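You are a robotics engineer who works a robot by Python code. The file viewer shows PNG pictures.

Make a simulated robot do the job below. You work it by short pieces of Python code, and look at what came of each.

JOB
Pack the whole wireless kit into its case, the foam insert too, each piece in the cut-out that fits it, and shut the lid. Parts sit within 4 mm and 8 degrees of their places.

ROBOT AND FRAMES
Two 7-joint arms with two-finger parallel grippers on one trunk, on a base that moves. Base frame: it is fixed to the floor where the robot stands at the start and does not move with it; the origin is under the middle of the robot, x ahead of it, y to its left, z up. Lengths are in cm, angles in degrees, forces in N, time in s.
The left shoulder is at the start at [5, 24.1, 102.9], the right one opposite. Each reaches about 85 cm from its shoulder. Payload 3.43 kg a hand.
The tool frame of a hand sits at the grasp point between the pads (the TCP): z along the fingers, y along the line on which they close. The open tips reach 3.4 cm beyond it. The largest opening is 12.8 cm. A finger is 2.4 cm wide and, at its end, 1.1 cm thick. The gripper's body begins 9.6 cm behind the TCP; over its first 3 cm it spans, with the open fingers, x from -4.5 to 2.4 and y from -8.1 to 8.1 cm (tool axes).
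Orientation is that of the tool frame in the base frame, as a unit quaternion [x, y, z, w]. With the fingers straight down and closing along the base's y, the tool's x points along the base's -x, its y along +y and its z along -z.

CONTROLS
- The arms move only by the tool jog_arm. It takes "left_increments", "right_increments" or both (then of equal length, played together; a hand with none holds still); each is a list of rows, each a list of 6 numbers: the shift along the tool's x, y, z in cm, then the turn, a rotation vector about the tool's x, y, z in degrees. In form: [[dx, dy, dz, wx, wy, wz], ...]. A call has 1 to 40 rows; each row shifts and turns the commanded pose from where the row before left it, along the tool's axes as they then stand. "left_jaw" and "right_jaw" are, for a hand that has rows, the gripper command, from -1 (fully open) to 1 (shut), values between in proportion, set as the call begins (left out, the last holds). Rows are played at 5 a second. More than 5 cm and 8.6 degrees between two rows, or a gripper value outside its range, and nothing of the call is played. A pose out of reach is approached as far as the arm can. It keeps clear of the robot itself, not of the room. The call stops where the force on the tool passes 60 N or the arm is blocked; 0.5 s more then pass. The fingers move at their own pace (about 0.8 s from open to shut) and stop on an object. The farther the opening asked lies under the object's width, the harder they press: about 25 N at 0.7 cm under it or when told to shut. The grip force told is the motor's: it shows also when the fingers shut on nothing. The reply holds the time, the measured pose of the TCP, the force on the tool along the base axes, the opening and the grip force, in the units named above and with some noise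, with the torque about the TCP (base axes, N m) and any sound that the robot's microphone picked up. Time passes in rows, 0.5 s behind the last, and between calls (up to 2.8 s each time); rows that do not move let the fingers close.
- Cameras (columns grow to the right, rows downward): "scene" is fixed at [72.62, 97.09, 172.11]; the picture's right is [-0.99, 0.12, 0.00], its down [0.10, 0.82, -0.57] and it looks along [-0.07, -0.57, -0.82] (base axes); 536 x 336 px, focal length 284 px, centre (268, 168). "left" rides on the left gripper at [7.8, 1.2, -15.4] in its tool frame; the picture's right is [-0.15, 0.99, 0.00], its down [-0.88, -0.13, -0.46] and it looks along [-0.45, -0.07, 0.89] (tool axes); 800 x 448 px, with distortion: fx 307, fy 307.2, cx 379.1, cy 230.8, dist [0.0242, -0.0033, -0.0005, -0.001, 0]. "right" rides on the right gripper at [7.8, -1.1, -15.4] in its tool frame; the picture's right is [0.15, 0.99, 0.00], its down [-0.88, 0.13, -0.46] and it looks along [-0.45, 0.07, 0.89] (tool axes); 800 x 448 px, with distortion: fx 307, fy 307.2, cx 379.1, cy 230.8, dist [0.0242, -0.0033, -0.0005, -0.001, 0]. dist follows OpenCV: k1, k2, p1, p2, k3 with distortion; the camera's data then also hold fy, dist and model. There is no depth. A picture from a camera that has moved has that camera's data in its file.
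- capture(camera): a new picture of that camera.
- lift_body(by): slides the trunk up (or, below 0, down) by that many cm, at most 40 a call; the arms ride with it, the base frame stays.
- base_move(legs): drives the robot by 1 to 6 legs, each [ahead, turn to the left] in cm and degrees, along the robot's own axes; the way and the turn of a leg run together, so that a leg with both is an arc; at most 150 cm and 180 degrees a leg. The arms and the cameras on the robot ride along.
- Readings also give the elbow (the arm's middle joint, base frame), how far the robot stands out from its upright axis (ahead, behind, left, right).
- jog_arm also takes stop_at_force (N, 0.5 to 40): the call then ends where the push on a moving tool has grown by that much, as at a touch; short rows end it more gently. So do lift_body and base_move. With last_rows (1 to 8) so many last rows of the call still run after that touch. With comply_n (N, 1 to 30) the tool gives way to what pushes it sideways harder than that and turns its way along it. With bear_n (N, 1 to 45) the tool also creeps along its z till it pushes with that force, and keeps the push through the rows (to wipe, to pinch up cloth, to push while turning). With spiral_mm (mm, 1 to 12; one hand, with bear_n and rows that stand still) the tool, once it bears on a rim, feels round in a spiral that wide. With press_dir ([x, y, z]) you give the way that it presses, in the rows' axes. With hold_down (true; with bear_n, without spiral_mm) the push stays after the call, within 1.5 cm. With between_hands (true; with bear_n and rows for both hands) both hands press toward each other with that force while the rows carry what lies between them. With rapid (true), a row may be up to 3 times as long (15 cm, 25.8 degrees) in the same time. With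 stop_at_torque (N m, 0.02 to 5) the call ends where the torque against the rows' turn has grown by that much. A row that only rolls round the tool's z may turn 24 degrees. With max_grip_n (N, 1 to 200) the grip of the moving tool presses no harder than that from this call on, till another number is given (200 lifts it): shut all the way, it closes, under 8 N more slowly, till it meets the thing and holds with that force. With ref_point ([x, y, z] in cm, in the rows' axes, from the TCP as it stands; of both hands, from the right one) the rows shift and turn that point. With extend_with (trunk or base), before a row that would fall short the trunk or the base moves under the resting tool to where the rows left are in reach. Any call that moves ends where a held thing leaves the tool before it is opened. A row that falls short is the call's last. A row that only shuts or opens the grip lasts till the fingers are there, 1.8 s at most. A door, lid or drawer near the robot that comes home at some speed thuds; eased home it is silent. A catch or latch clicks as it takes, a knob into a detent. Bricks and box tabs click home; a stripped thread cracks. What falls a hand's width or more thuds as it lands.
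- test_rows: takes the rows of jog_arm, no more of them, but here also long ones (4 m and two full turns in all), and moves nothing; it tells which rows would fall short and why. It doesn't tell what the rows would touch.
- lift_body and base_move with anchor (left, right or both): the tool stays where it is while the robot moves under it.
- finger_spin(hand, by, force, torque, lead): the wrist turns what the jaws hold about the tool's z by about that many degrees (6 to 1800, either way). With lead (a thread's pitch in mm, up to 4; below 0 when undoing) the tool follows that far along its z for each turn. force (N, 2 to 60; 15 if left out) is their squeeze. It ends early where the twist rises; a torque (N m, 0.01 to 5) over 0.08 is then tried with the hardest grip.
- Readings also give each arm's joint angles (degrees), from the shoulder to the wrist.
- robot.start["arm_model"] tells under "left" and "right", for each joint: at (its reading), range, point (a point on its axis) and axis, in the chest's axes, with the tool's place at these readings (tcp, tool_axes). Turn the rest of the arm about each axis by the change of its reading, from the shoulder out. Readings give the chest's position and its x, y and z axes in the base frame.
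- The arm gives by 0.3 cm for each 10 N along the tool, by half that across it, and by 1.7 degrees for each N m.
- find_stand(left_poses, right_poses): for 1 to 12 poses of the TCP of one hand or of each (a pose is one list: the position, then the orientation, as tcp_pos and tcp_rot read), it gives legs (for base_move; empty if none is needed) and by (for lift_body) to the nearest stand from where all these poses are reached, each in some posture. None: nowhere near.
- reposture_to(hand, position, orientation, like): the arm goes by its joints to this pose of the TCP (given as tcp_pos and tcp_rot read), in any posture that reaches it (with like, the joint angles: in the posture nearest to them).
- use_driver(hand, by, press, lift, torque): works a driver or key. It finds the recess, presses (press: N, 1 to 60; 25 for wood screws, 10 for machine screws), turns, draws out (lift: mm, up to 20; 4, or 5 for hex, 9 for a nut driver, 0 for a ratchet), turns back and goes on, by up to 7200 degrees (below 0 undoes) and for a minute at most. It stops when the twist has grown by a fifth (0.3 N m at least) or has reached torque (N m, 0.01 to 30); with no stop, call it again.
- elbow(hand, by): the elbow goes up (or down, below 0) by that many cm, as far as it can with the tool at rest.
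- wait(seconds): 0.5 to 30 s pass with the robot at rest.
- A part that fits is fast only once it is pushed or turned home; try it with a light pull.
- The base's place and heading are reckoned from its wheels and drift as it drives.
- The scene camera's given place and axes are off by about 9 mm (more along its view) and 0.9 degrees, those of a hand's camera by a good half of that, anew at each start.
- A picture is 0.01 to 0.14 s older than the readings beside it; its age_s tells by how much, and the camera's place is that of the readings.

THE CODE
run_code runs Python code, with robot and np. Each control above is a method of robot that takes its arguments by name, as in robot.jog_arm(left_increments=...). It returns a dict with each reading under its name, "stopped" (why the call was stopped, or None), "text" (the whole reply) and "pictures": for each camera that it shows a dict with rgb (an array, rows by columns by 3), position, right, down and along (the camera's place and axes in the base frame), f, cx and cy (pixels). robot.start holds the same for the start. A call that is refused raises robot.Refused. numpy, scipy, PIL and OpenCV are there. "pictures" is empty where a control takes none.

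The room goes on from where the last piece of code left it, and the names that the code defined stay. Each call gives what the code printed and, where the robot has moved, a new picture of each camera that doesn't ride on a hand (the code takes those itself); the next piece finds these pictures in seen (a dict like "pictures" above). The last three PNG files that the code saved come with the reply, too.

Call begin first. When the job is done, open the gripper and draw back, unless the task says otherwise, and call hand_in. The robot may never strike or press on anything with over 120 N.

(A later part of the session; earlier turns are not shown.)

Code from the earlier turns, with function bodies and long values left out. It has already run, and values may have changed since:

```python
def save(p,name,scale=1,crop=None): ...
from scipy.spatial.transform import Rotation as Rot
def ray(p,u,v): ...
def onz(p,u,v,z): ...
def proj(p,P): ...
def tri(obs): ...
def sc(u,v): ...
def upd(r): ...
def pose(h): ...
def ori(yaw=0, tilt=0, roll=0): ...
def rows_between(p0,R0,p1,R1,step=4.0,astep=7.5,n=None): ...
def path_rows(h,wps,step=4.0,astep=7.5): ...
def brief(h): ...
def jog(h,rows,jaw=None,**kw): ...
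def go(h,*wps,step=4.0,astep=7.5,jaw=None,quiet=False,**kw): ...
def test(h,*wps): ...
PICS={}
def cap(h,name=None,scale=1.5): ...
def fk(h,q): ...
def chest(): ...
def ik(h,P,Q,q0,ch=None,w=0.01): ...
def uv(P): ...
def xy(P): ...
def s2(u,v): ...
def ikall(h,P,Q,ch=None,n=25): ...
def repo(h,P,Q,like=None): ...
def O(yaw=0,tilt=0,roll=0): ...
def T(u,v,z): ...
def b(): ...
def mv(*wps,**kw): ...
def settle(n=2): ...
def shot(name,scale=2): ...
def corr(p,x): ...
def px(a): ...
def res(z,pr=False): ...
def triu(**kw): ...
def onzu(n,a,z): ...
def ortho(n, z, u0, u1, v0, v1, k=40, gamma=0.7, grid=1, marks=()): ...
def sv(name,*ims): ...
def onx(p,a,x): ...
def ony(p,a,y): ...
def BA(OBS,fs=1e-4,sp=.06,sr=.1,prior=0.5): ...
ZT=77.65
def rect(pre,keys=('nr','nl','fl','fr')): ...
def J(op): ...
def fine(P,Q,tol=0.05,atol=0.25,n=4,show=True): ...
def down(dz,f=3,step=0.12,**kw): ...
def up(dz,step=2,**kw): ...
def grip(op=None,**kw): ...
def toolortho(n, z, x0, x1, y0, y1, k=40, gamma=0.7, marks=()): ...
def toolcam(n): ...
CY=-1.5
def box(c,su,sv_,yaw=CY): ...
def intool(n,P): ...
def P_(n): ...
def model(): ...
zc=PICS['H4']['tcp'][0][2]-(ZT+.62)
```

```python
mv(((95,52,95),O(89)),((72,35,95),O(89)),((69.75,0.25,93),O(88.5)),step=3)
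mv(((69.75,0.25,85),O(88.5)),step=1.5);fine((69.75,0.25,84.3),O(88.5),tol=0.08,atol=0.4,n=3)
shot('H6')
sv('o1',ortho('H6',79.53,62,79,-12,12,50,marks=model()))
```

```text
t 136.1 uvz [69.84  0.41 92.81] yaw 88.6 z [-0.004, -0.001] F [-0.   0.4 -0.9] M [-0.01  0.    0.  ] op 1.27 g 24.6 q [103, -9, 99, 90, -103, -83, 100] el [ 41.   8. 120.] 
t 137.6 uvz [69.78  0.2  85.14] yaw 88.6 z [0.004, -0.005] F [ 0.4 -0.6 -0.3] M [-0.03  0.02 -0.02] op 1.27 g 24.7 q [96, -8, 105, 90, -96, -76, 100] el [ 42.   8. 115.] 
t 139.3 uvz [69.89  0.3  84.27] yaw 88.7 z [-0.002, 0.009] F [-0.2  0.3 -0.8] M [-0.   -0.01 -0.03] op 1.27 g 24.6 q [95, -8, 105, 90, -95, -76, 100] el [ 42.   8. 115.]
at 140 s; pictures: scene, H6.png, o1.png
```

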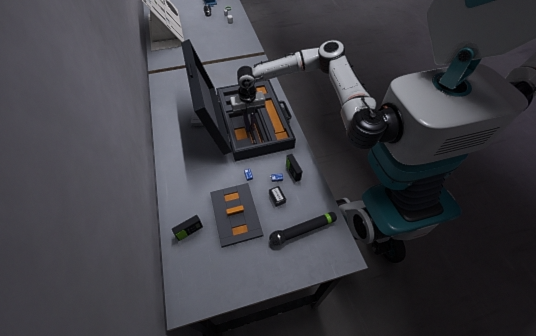

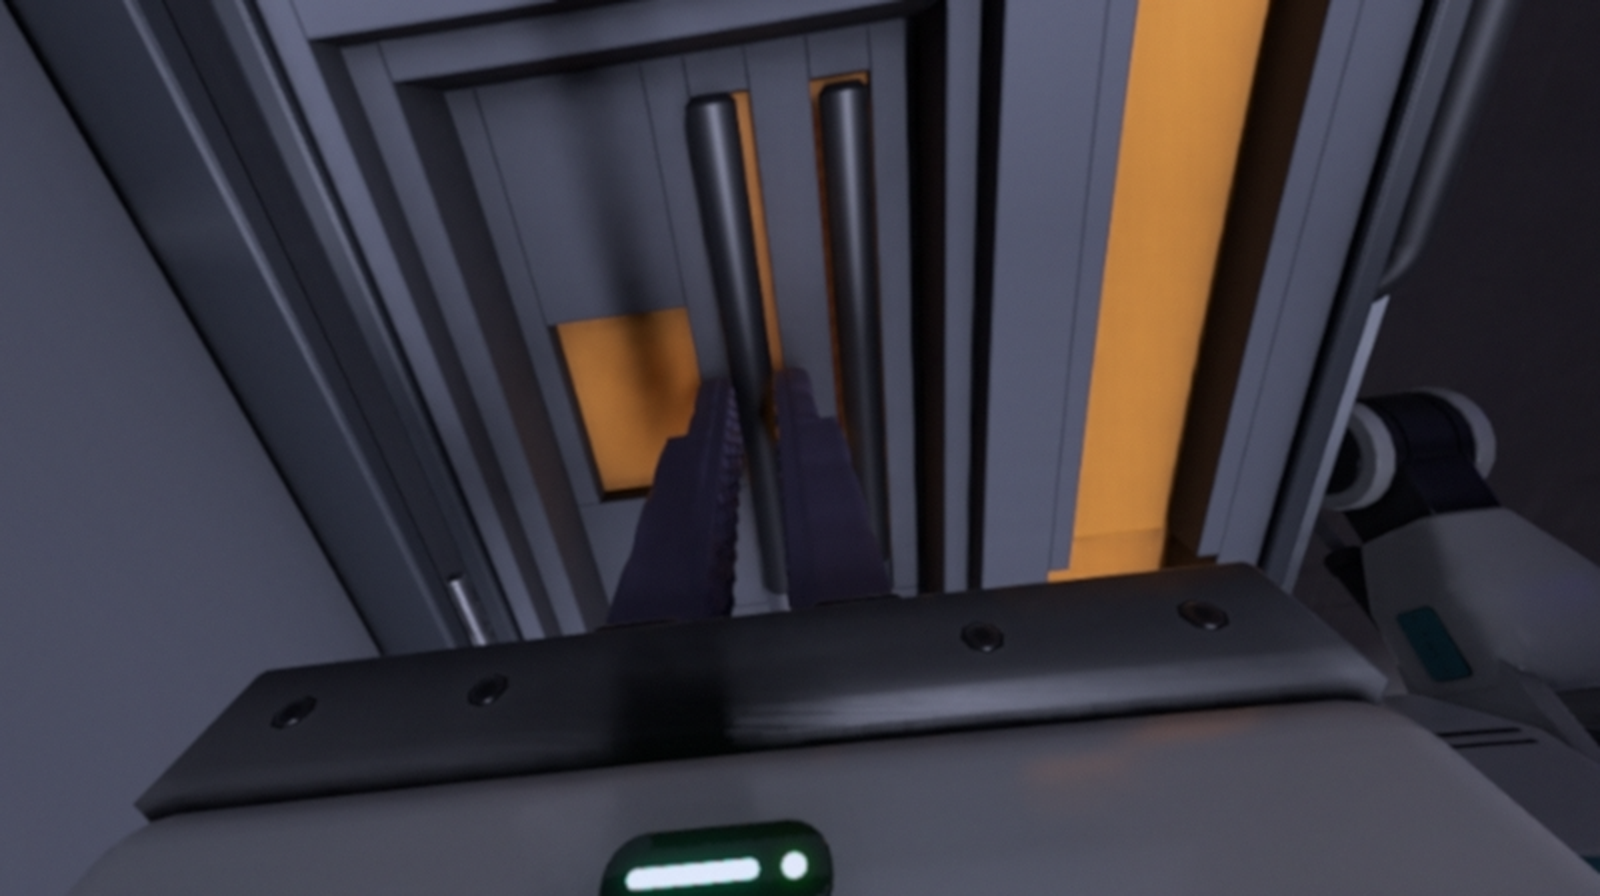

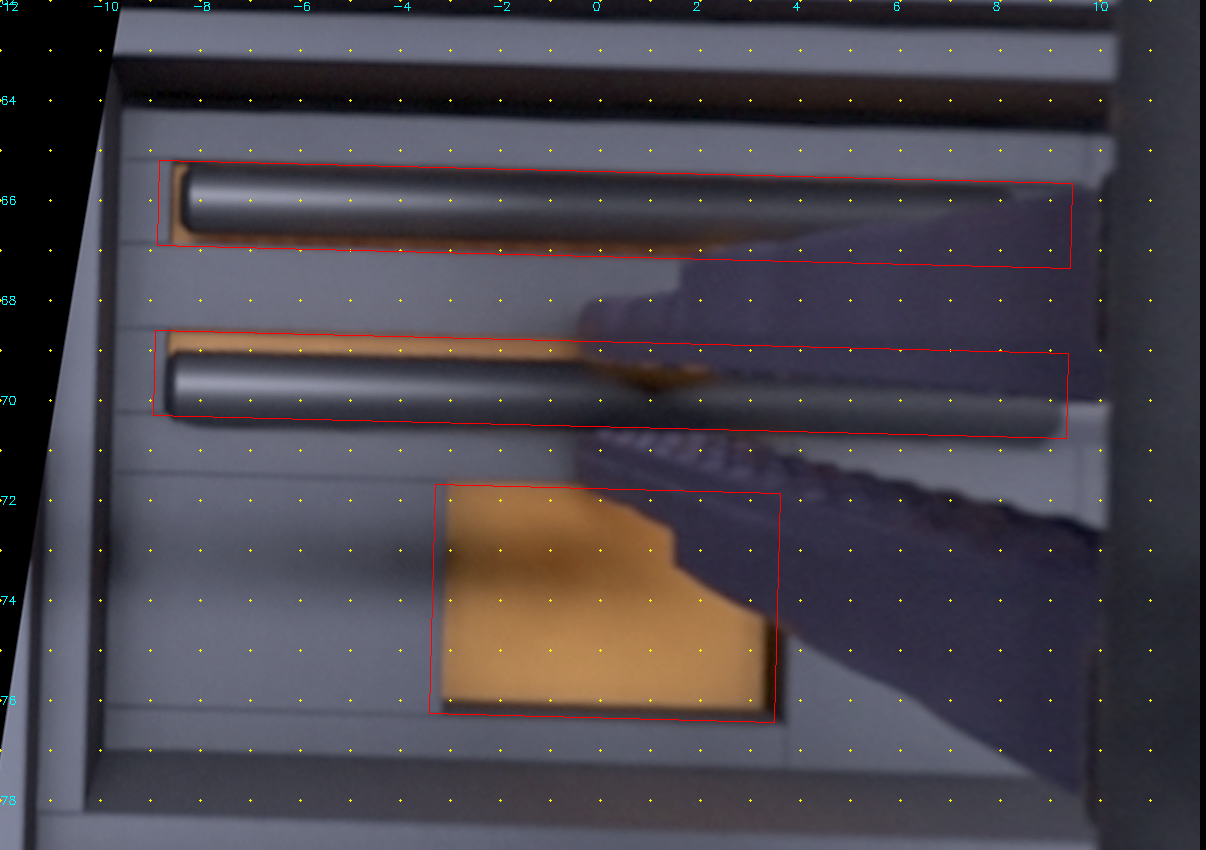

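```python
def nudge(du,dv,dz=0,dyaw=0):
    p,R=pose('left');R1=Rot.from_euler('z',dyaw,degrees=True)*R
    jog('left',rows_between(p,R,p+xy([du,dv,dz]),R1,1,3)+[[0]*6]);b()
nudge(-0.18,0.17,-0.3)
down(1.2)
shot('H7')
sv('o1',ortho('H7',79.53,62,79,-12,12,50,marks=model()))
```

```text
t 140.4 uvz [69.58  0.3  84.16] yaw 88.7 z [-0.002, 0.009] F [ 0.3  0.4 -0.9] M [ 0.03 -0.01  0.01] op 1.27 g 24.6 q [95, -8, 105, 90, -95, -76, 100] el [ 42.   8. 115.] 
STOPPED stopped in row 9 (left hand): the force on the tool changed by as much as was asked; the commanded pose now lies on the row's line, as far along as the tool got
t 142.8 uvz [69.69  0.29 83.43] yaw 88.7 z [-0.002, 0.009] F [-0.1  0.2  0.5] M [ 0.01 -0.    0.  ] op 1.27 g 25.1 q [94, -8, 105, 90, -94, -75, 100] el [ 42.   8. 115.] stopped in row 9 (left hand): the force on the tool changed by as much as was asked; the commanded pose now lies on the row's line, as far along as the tool got
at 143 s; pictures: scene, H7.png, o1.png
```

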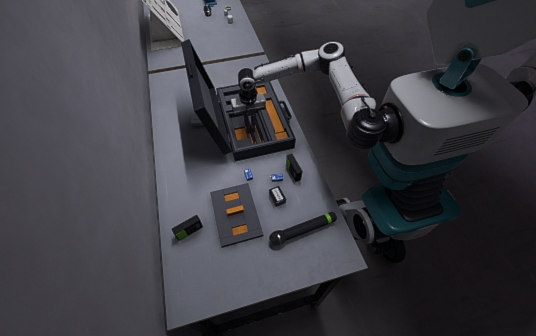

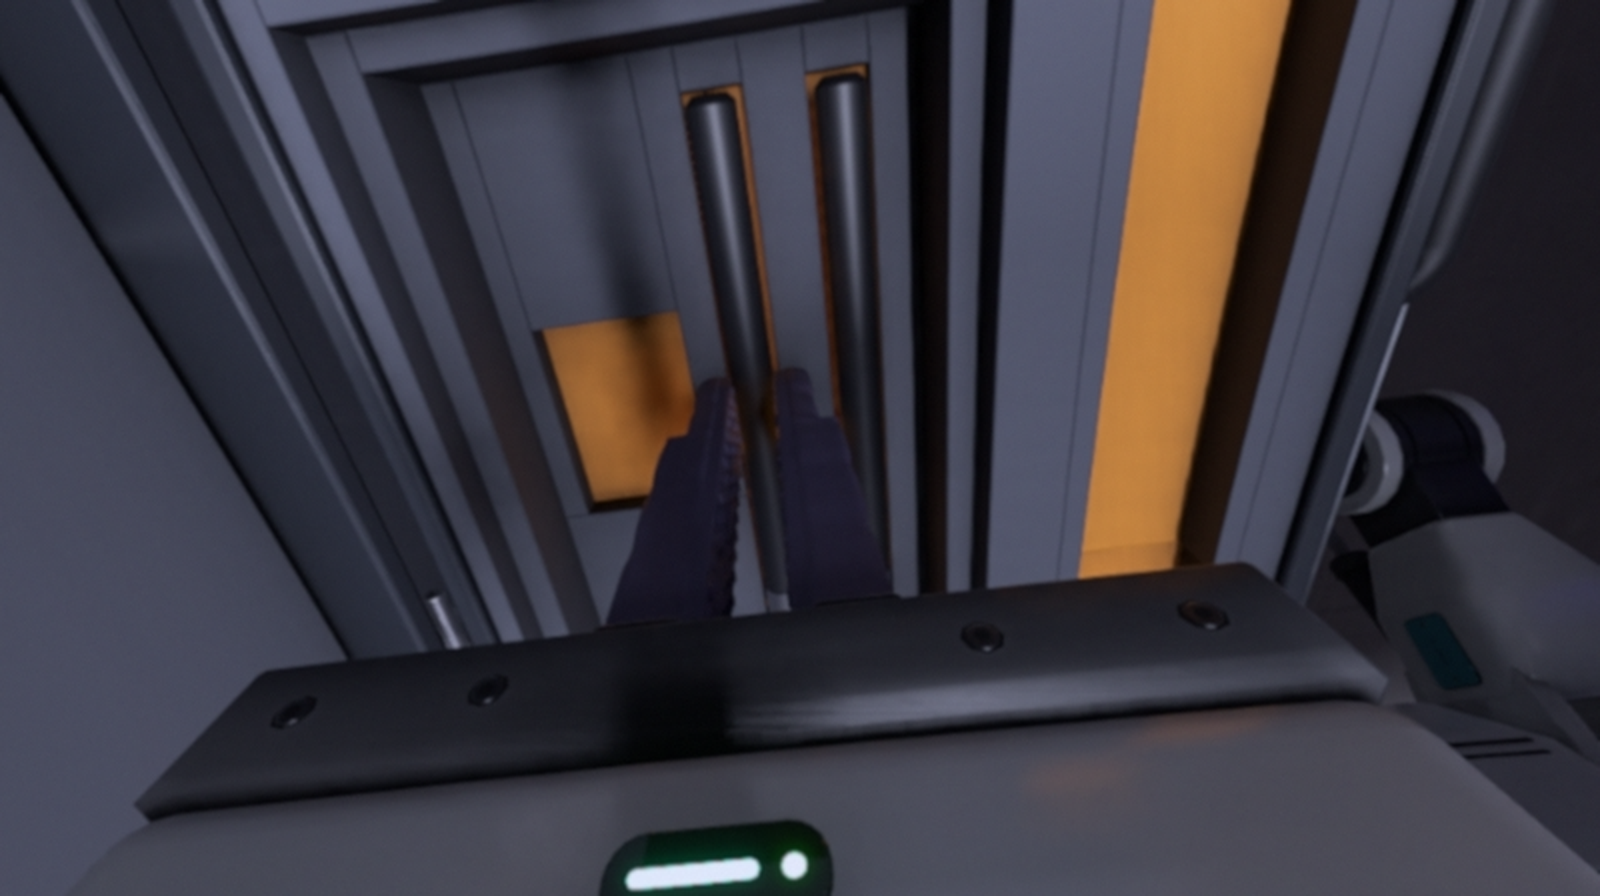

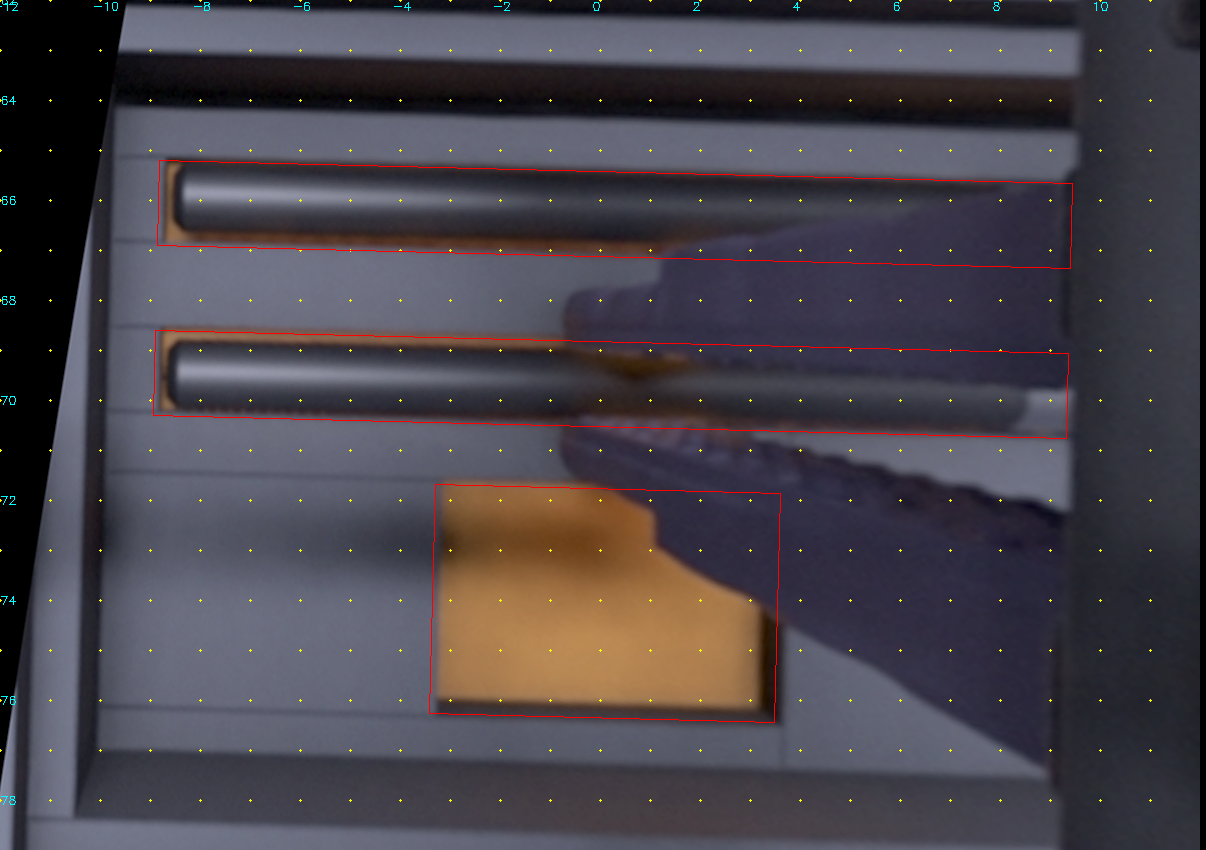

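```python
grip(1.85)
up(10,step=1.5)
mv(((69,2,94),O(0,-5)),step=3,jaw=J(9))
shot('H8')
sv('o1',ortho('H8',79.53,62,79,-12,12,50,marks=model()))
print(test('left',(T(68.75,34,93),O(7)),(T(68.75,34,82),O(7))))
mv(((70,20,94),O(5)),((68.75,34.0,88),O(7)),step=3)
shot('P1')
sv('o2',ortho('P1',80.55,63,74,28,40,60))
```

```text
t 144.6 uvz [69.69  0.29 83.43] yaw 88.7 z [-0.002, 0.009] F [ 0.2 -0.1  0.1] M [-0.03 -0.02  0.03] op 1.86 g 0.0 q [94, -8, 105, 90, -94, -75, 100] el [ 42.   8. 115.] 
t 146.5 uvz [69.56  0.34 93.64] yaw 88.6 z [-0.001, 0.004] F [0.5 0.7 0.2] M [-0.02  0.03 -0.03] op 1.86 g 0.1 q [103, -10, 98, 90, -103, -85, 101] el [ 41.   9. 120.] 
t 149.4 uvz [69.    2.06 93.73] yaw -0.1 z [-0.092, -0.001] F [ 0.  -1.  -0.2] M [ 0.    0.01 -0.02] op 9.05 g 0.0 q [109, -6, 104, 92, -108, -83, 10] el [ 43.   9. 123.] 
every row is in reach
t 152.8 uvz [68.93 34.01 88.18] yaw 6.8 z [0.006, -0.002] F [ 0.2 -0.3 -0.1] M [ 0.03 -0.01  0.01] op 9.05 g 0.0 q [118, 16, 98, 141, -96, -60, -55] el [ 55.  12. 127.]
at 153 s; pictures: scene, o1.png, P1.png, o2.png
```

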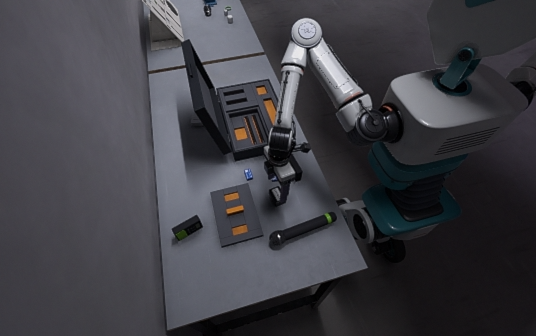

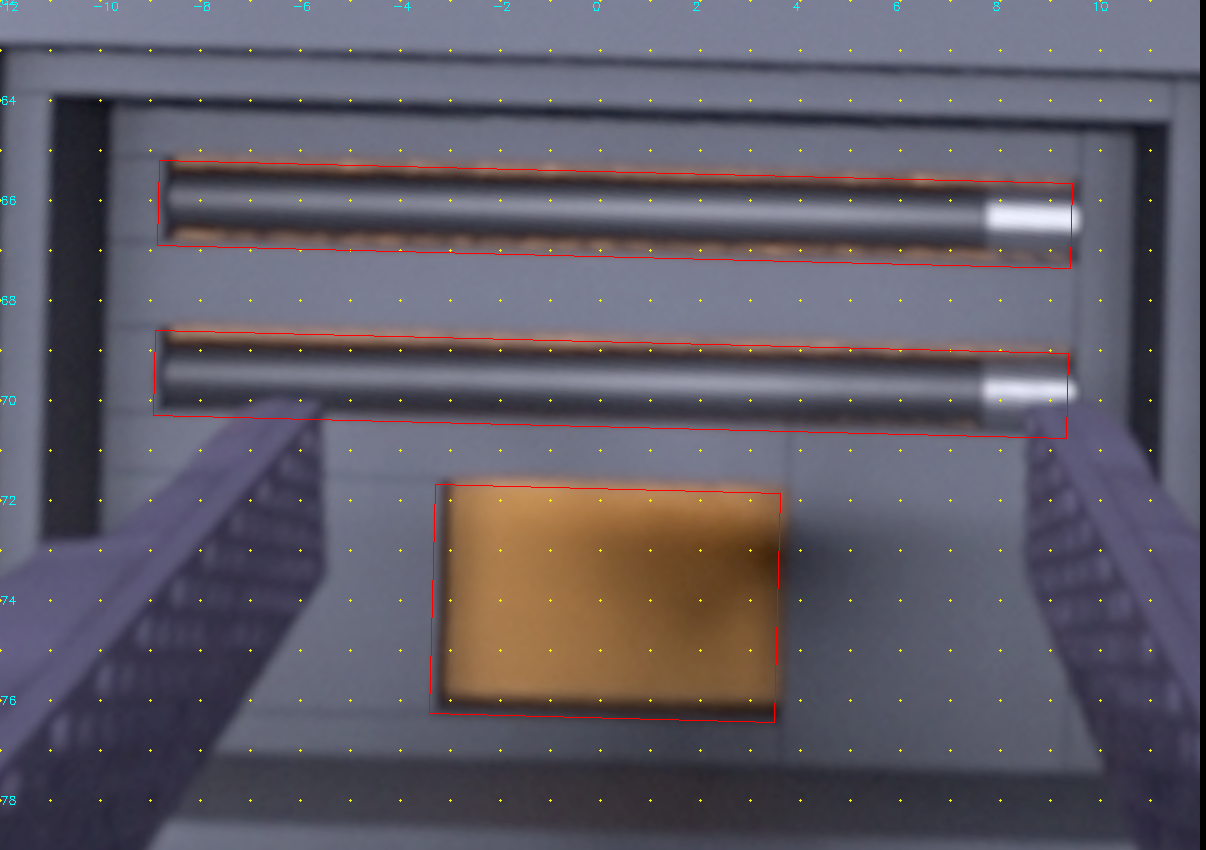

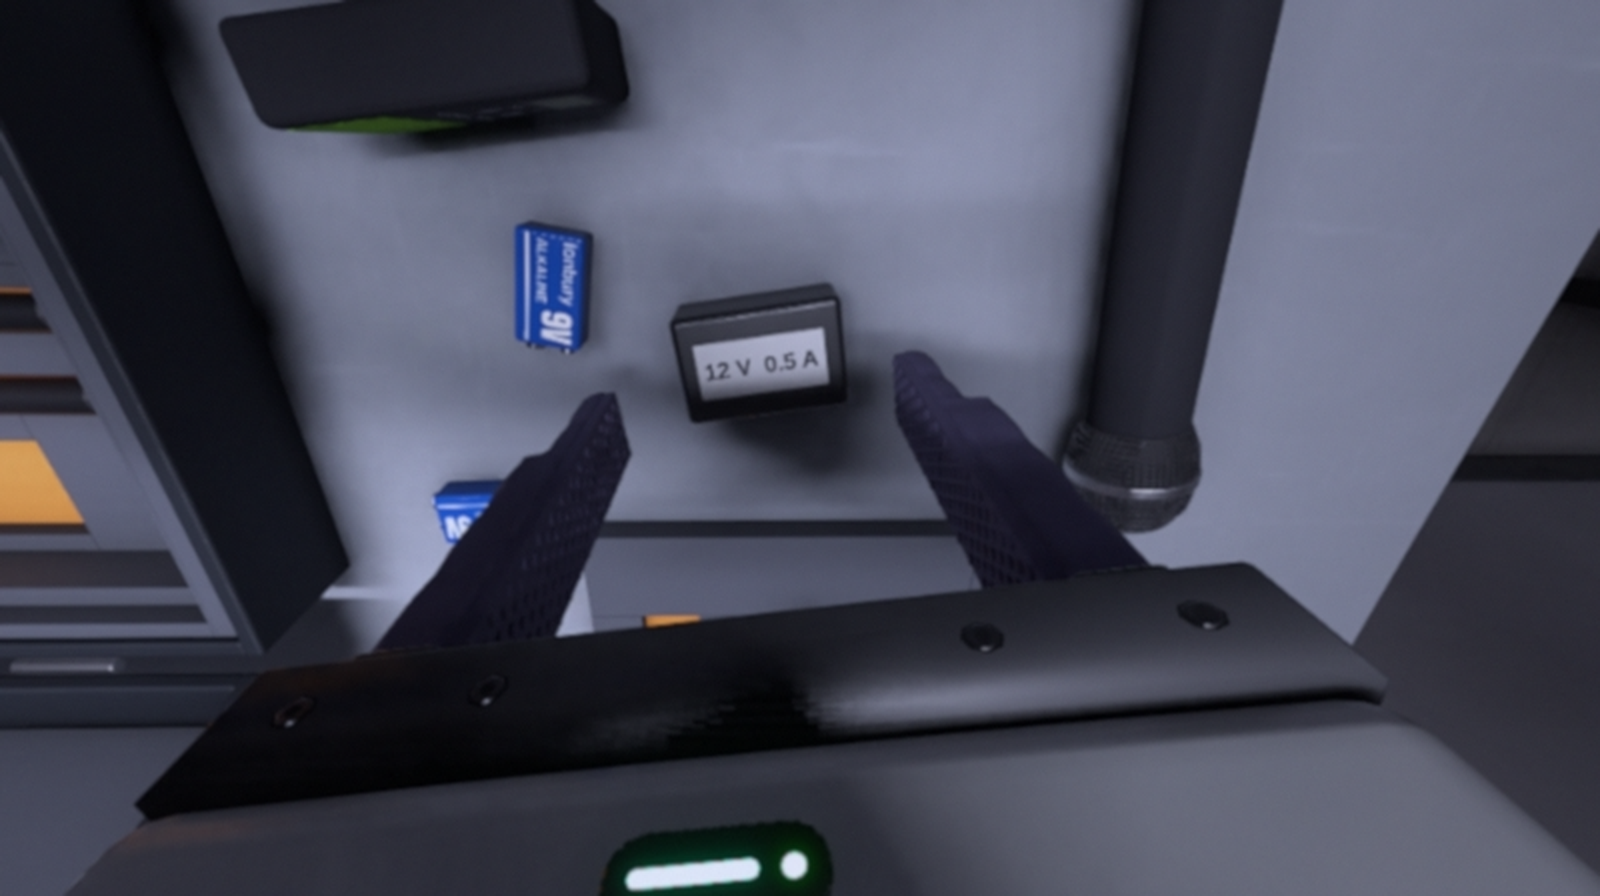

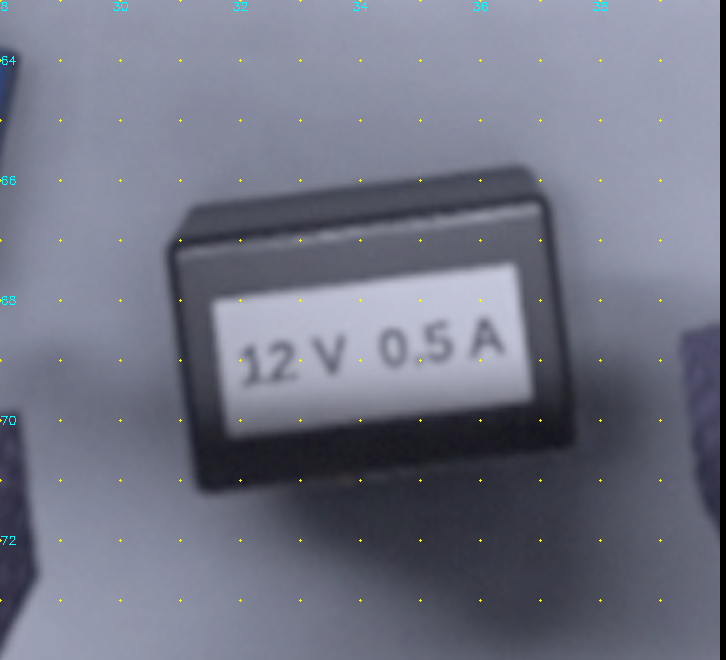

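```python
mv(((68.8,34.1,85),O(7)),step=1.5,jaw=J(8))
mv(((68.8,34.1,82.5),O(7)),step=0.5,stop_at_force=5);fine((68.8,34.1,82.5),O(7),tol=0.12,atol=0.5,n=2)
grip()
shot('P2');zc=PICS['P2']['tcp'][0][2]-80.55;print(zc)
up(10,step=1.5)
shot('P3')
sv('o1',toolortho('P2',zc,-4,4,-5,5,60),toolortho('P3',zc,-4,4,-5,5,60))
```

```text
t 154.1 uvz [68.83 34.08 85.12] yaw 6.6 z [-0.004, 0.006] F [-0.6  0.5 -0.1] M [-0.01  0.06  0.01] op 8.04 g 0.0 q [116, 20, 104, 140, -89, -57, -58] el [ 57.  12. 125.] 
t 155.7 uvz [68.81 34.17 82.24] yaw 7.2 z [0.004, 0.002] F [-0.6 -0.4 -0.4] M [ 0.01  0.04 -0.02] op 8.04 g 0.0 q [113, 23, 110, 139, -82, -54, -61] el [ 58.  12. 123.] 
t 156.9 uvz [68.72 34.12 82.46] yaw 6.6 z [-0.004, 0.004] F [-0.4  0.2 -0.4] M [ 0.02 -0.02  0.01] op 8.04 g 0.0 q [114, 22, 110, 139, -83, -55, -61] el [ 58.  13. 124.] 
t 158.6 uvz [68.72 34.11 82.46] yaw 6.6 z [-0.004, 0.004] F [-0.4  0.8  0.3] M [-0.03  0.01  0.01] op 6.53 g 24.9 q [114, 22, 110, 139, -83, -55, -61] el [ 58.  13. 124.] 
1.9099999999999966
t 161.0 uvz [68.8  34.25 92.59] yaw 6.6 z [-0.004, 0.004] F [-0.2  0.  -1.7] M [-0.02 -0.02 -0.02] op 6.53 g 24.9 q [119, 11, 88, 140, -107, -66, -50] el [ 52.  12. 128.]
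at 161 s; pictures: scene, P2.png, P3.png, o1.png
```

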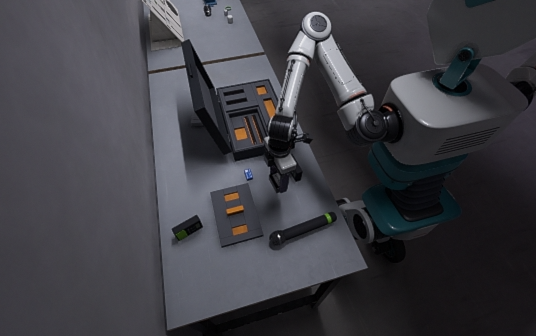

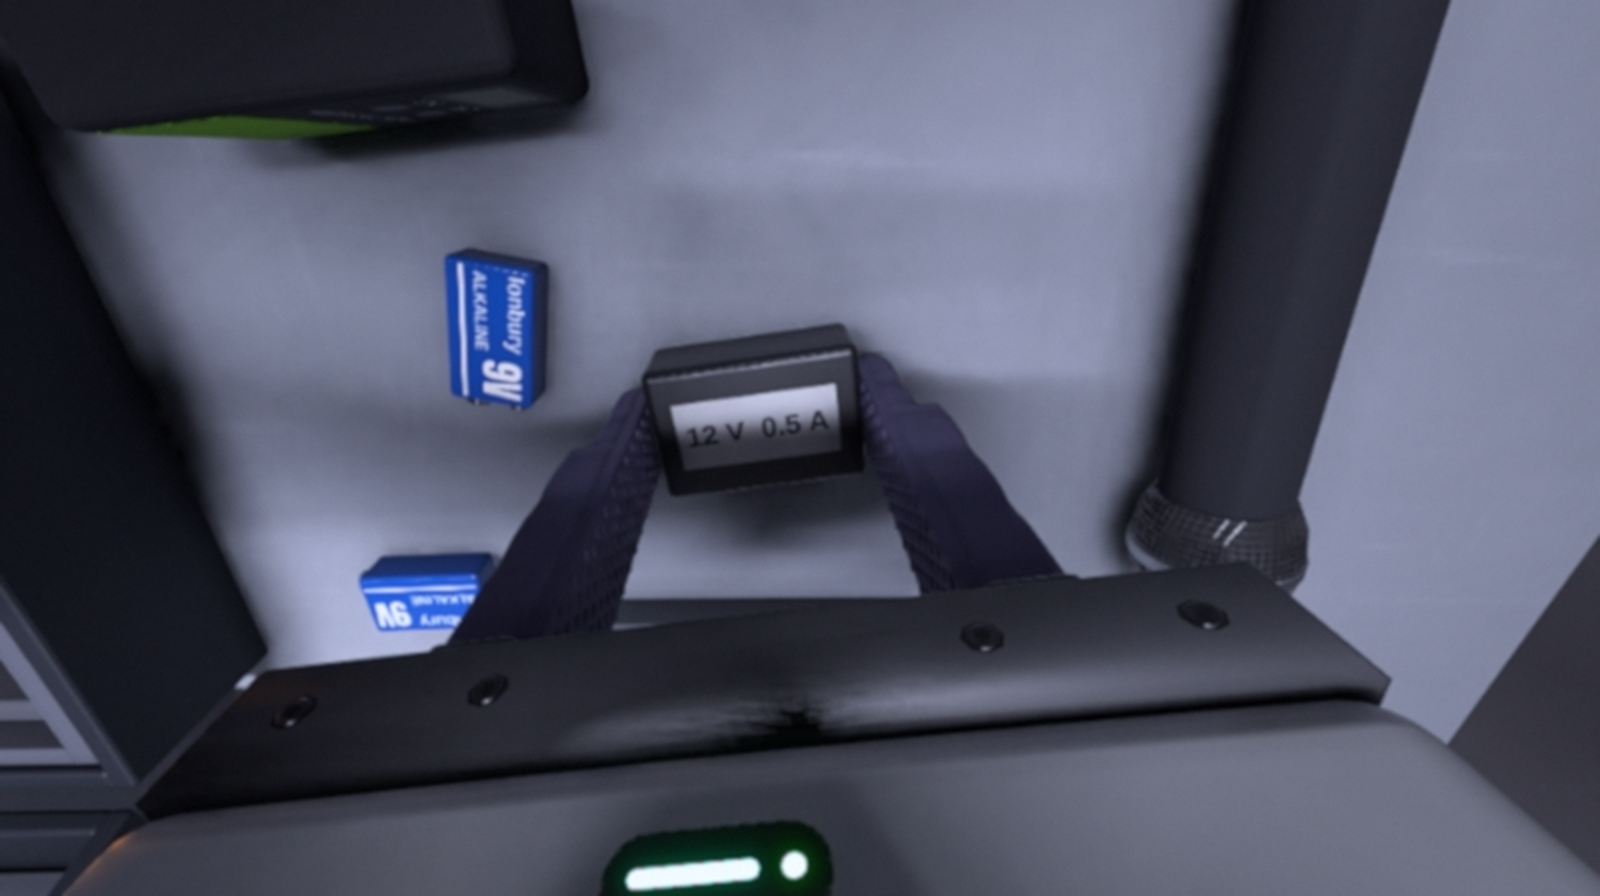

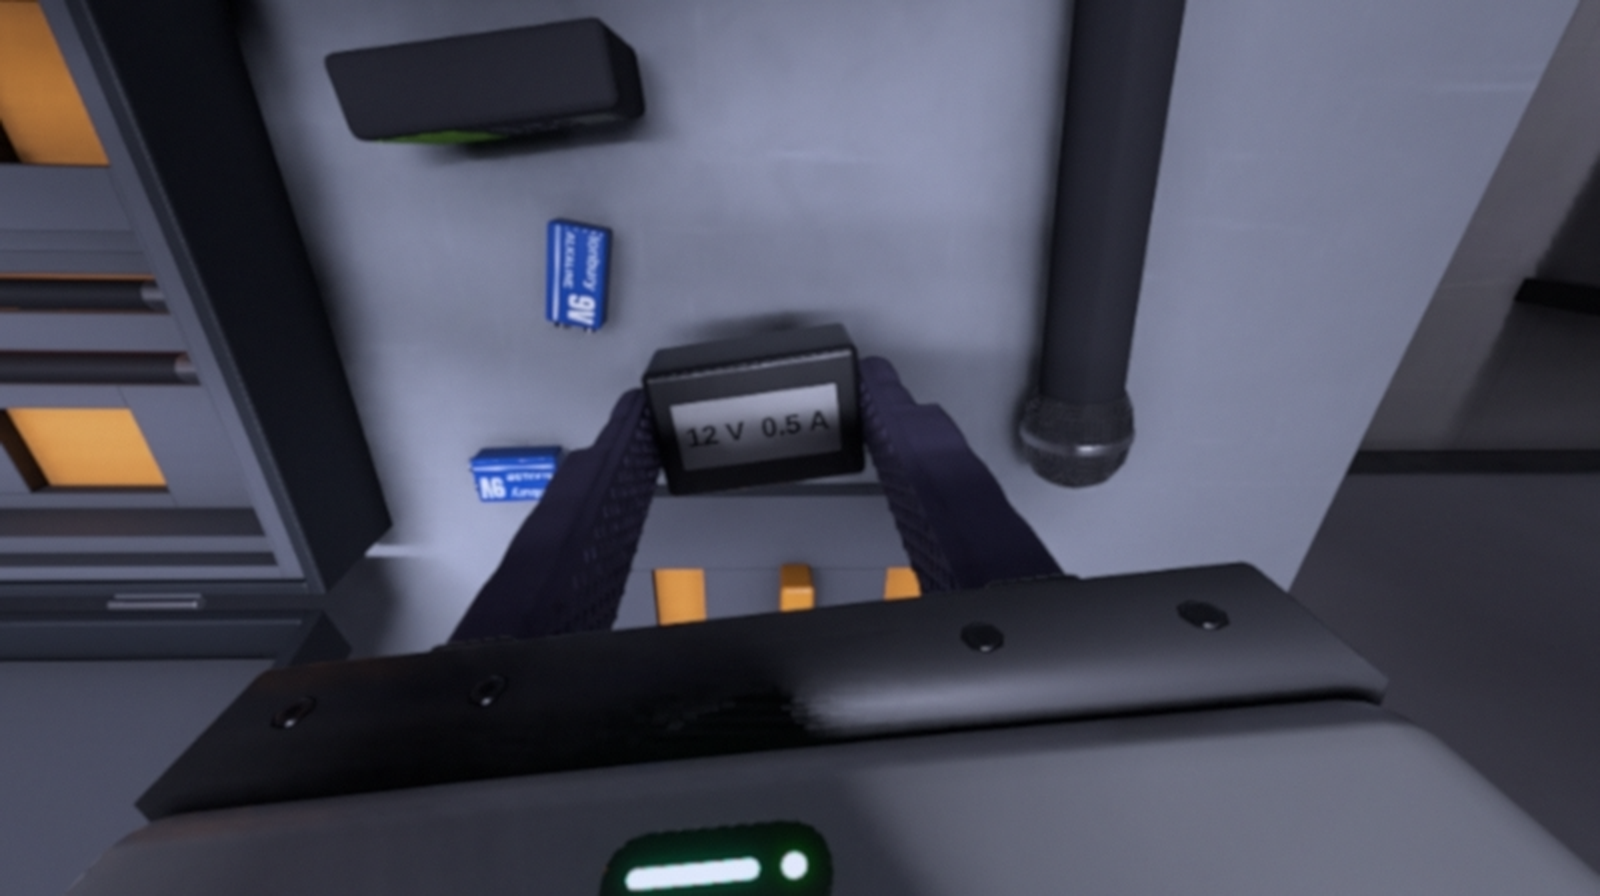

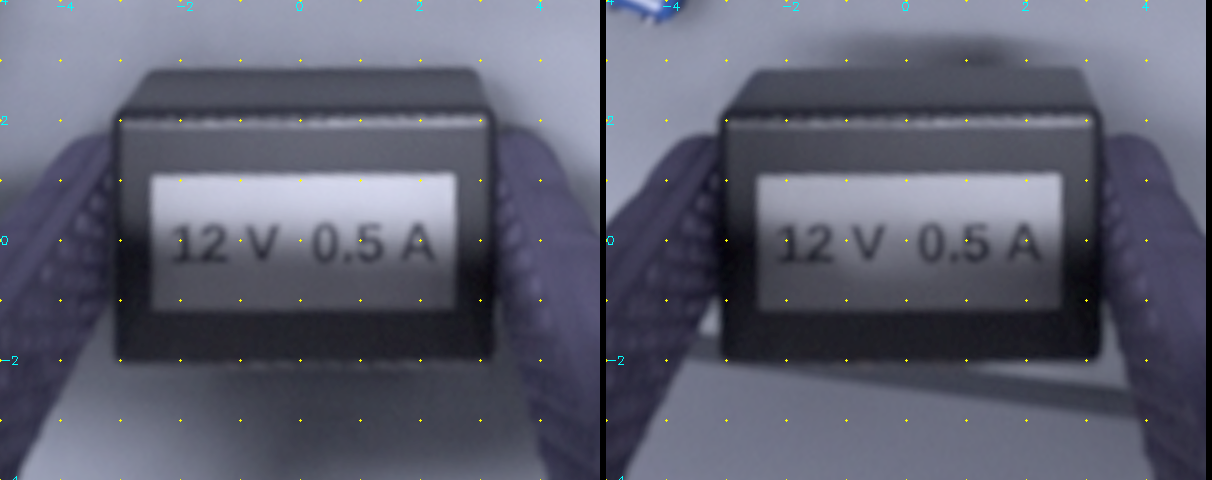

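```python
mv(((71,15,94),O(0)),((74.0,0.1,93),O(CY)),step=3)
mv(((74.0,0.1,87),O(CY)),step=1.5);settle();b()
shot('P4')
mv(((74.0,0.1,85),O(CY)),step=0.5,stop_at_force=5);settle();b()
shot('P5')
def held(n,zt,sx,sy,cx=0,cy=0):
    t,R=PICS[n]['tcp'];return [uv(t+R.apply([cx+a*sx/2,cy+b_*sy/2,zt])) for a,b_ in((-1,-1),(-1,1),(1,1),(1,-1))]
sv('o1',*[ortho(n,79.55,69,79,-5,5,60,marks=[held(n,4.81,4.2,6.45,-.02,.06)]) for n in('P4','P5')])
```

```text
t 164.5 uvz [74.01  0.12 93.11] yaw -1.3 z [-0.0, -0.002] F [-0.4 -0.4 -1.4] M [0. 0. 0.] op 6.53 g 24.9 q [105, -1, 102, 83, -107, -81, 11] el [ 46.   8. 121.] 
t 165.8 uvz [74.08  0.16 86.9 ] yaw -1.3 z [0.002, -0.002] F [ 0.6  0.  -0.7] M [0.01 0.01 0.01] op 6.53 g 25.5 q [100, 0, 107, 83, -102, -75, 10] el [ 46.   8. 118.] 
t 166.2 uvz [74.03  0.14 86.93] yaw -1.4 z [0.002, -0.002] F [-0.3 -0.5 -1.3] M [ 0.04 -0.05  0.01] op 6.53 g 25.1 q [100, 0, 107, 83, -102, -75, 10] el [ 46.   8. 118.] 
t 167.9 uvz [74.16  0.02 85.02] yaw -1.4 z [-0.0, -0.002] F [ 0.3  0.1 -0.8] M [-0.02 -0.04  0.02] op 6.53 g 25.7 q [98, 0, 108, 83, -100, -73, 10] el [ 46.   8. 117.] 
t 168.4 uvz [74.17  0.04 85.04] yaw -1.4 z [0.002, -0.002] F [ 0.2  0.4 -1. ] M [ 0.01 -0.02  0.04] op 6.53 g 25.0 q [98, 0, 108, 83, -100, -73, 10] el [ 46.   8. 117.]
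at 169 s; pictures: scene, P4.png, P5.png, o1.png
```

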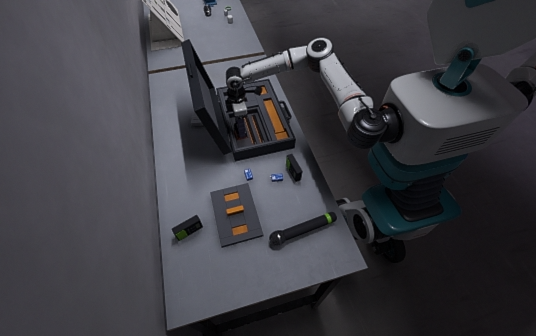

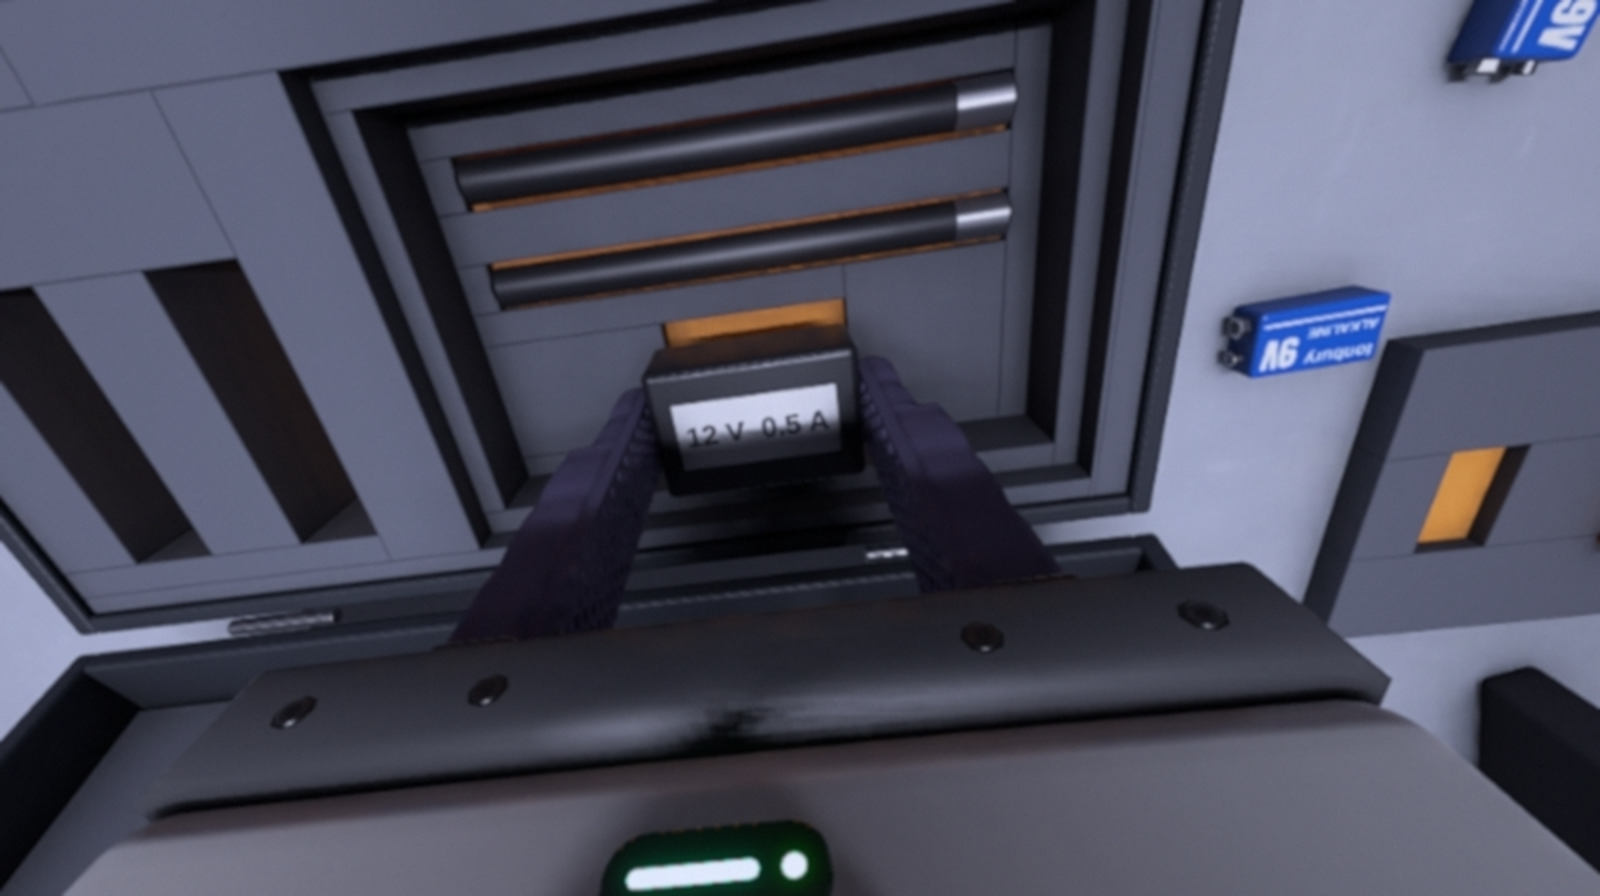

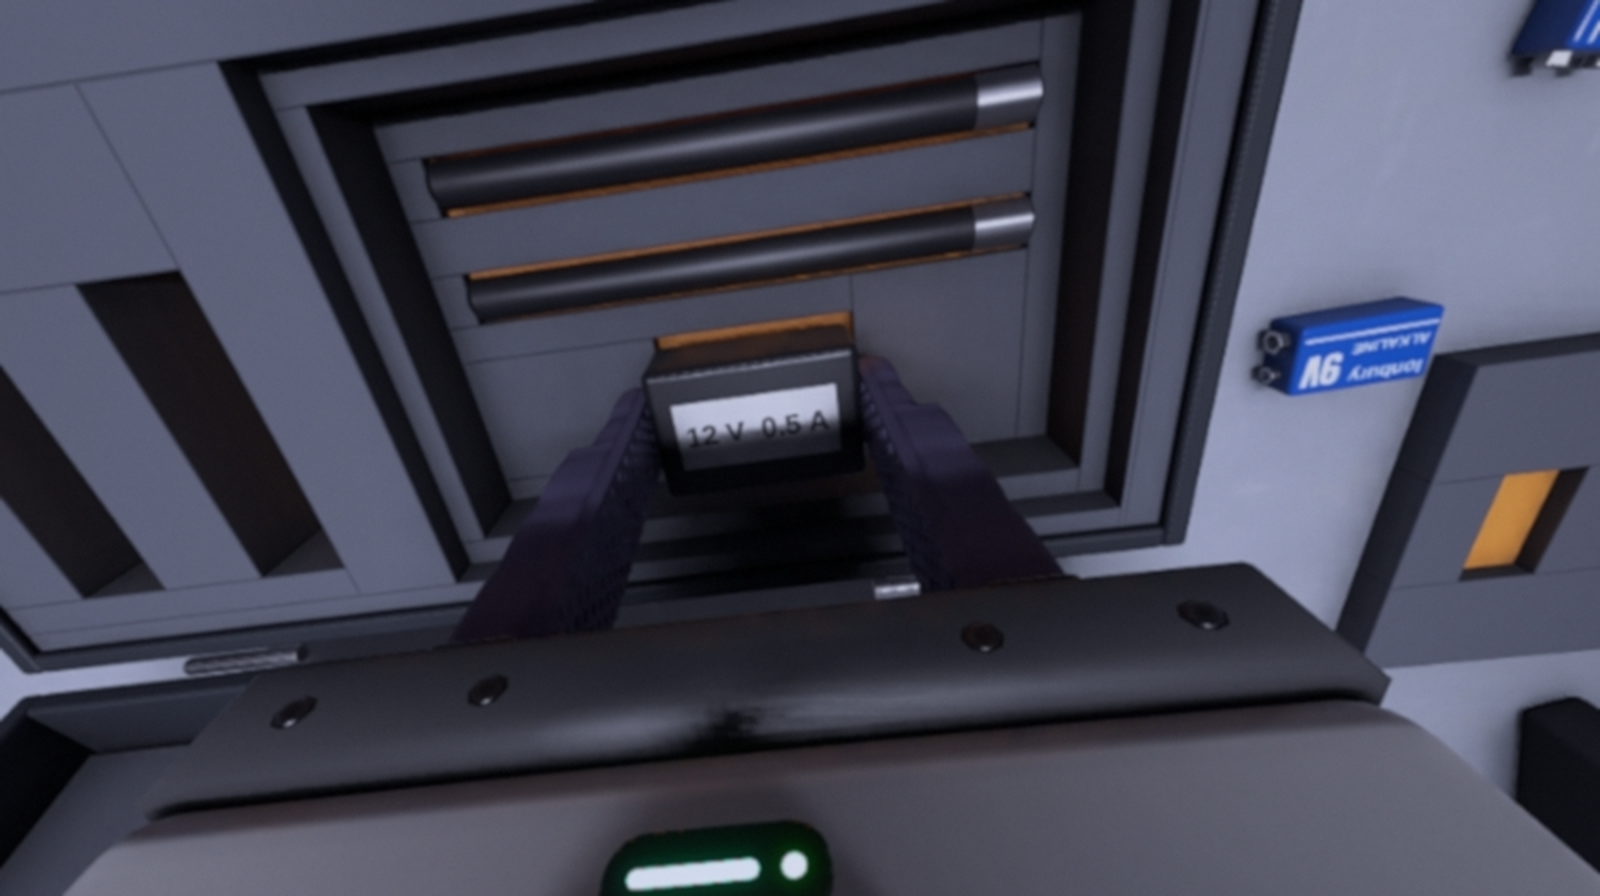

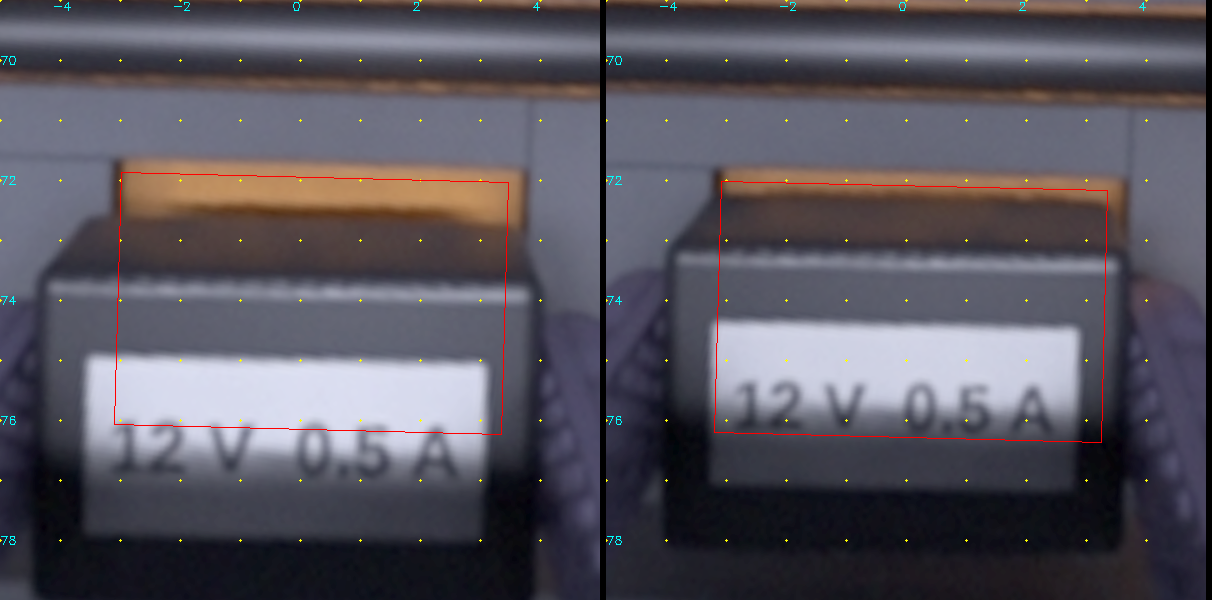

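```python
nudge(-0.05,0.1,-0.2)
down(1.8,f=4)
shot('P6')
```

```text
t 169.5 uvz [74.05  0.07 84.76] yaw -1.4 z [-0.0, -0.002] F [ 0.6 -1.  -1.6] M [0.01 0.01 0.02] op 6.53 g 24.7 q [98, 1, 109, 83, -101, -72, 10] el [ 46.   8. 117.] 
STOPPED stopped in row 13 (left hand): the force on the tool changed by as much as was asked; the commanded pose now lies on the row's line, as far along as the tool got
t 172.6 uvz [73.99  0.11 83.61] yaw -1.4 z [-0.0, -0.002] F [0.1 0.2 1.5] M [0.05 0.   0.  ] op 6.53 g 25.4 q [97, 1, 110, 82, -100, -72, 10] el [ 46.   8. 116.] stopped in row 13 (left hand): the force on the tool changed by as much as was asked; the commanded pose now lies on the row's line, as far along as the tool got
at 173 s; pictures: scene, P6.png
```

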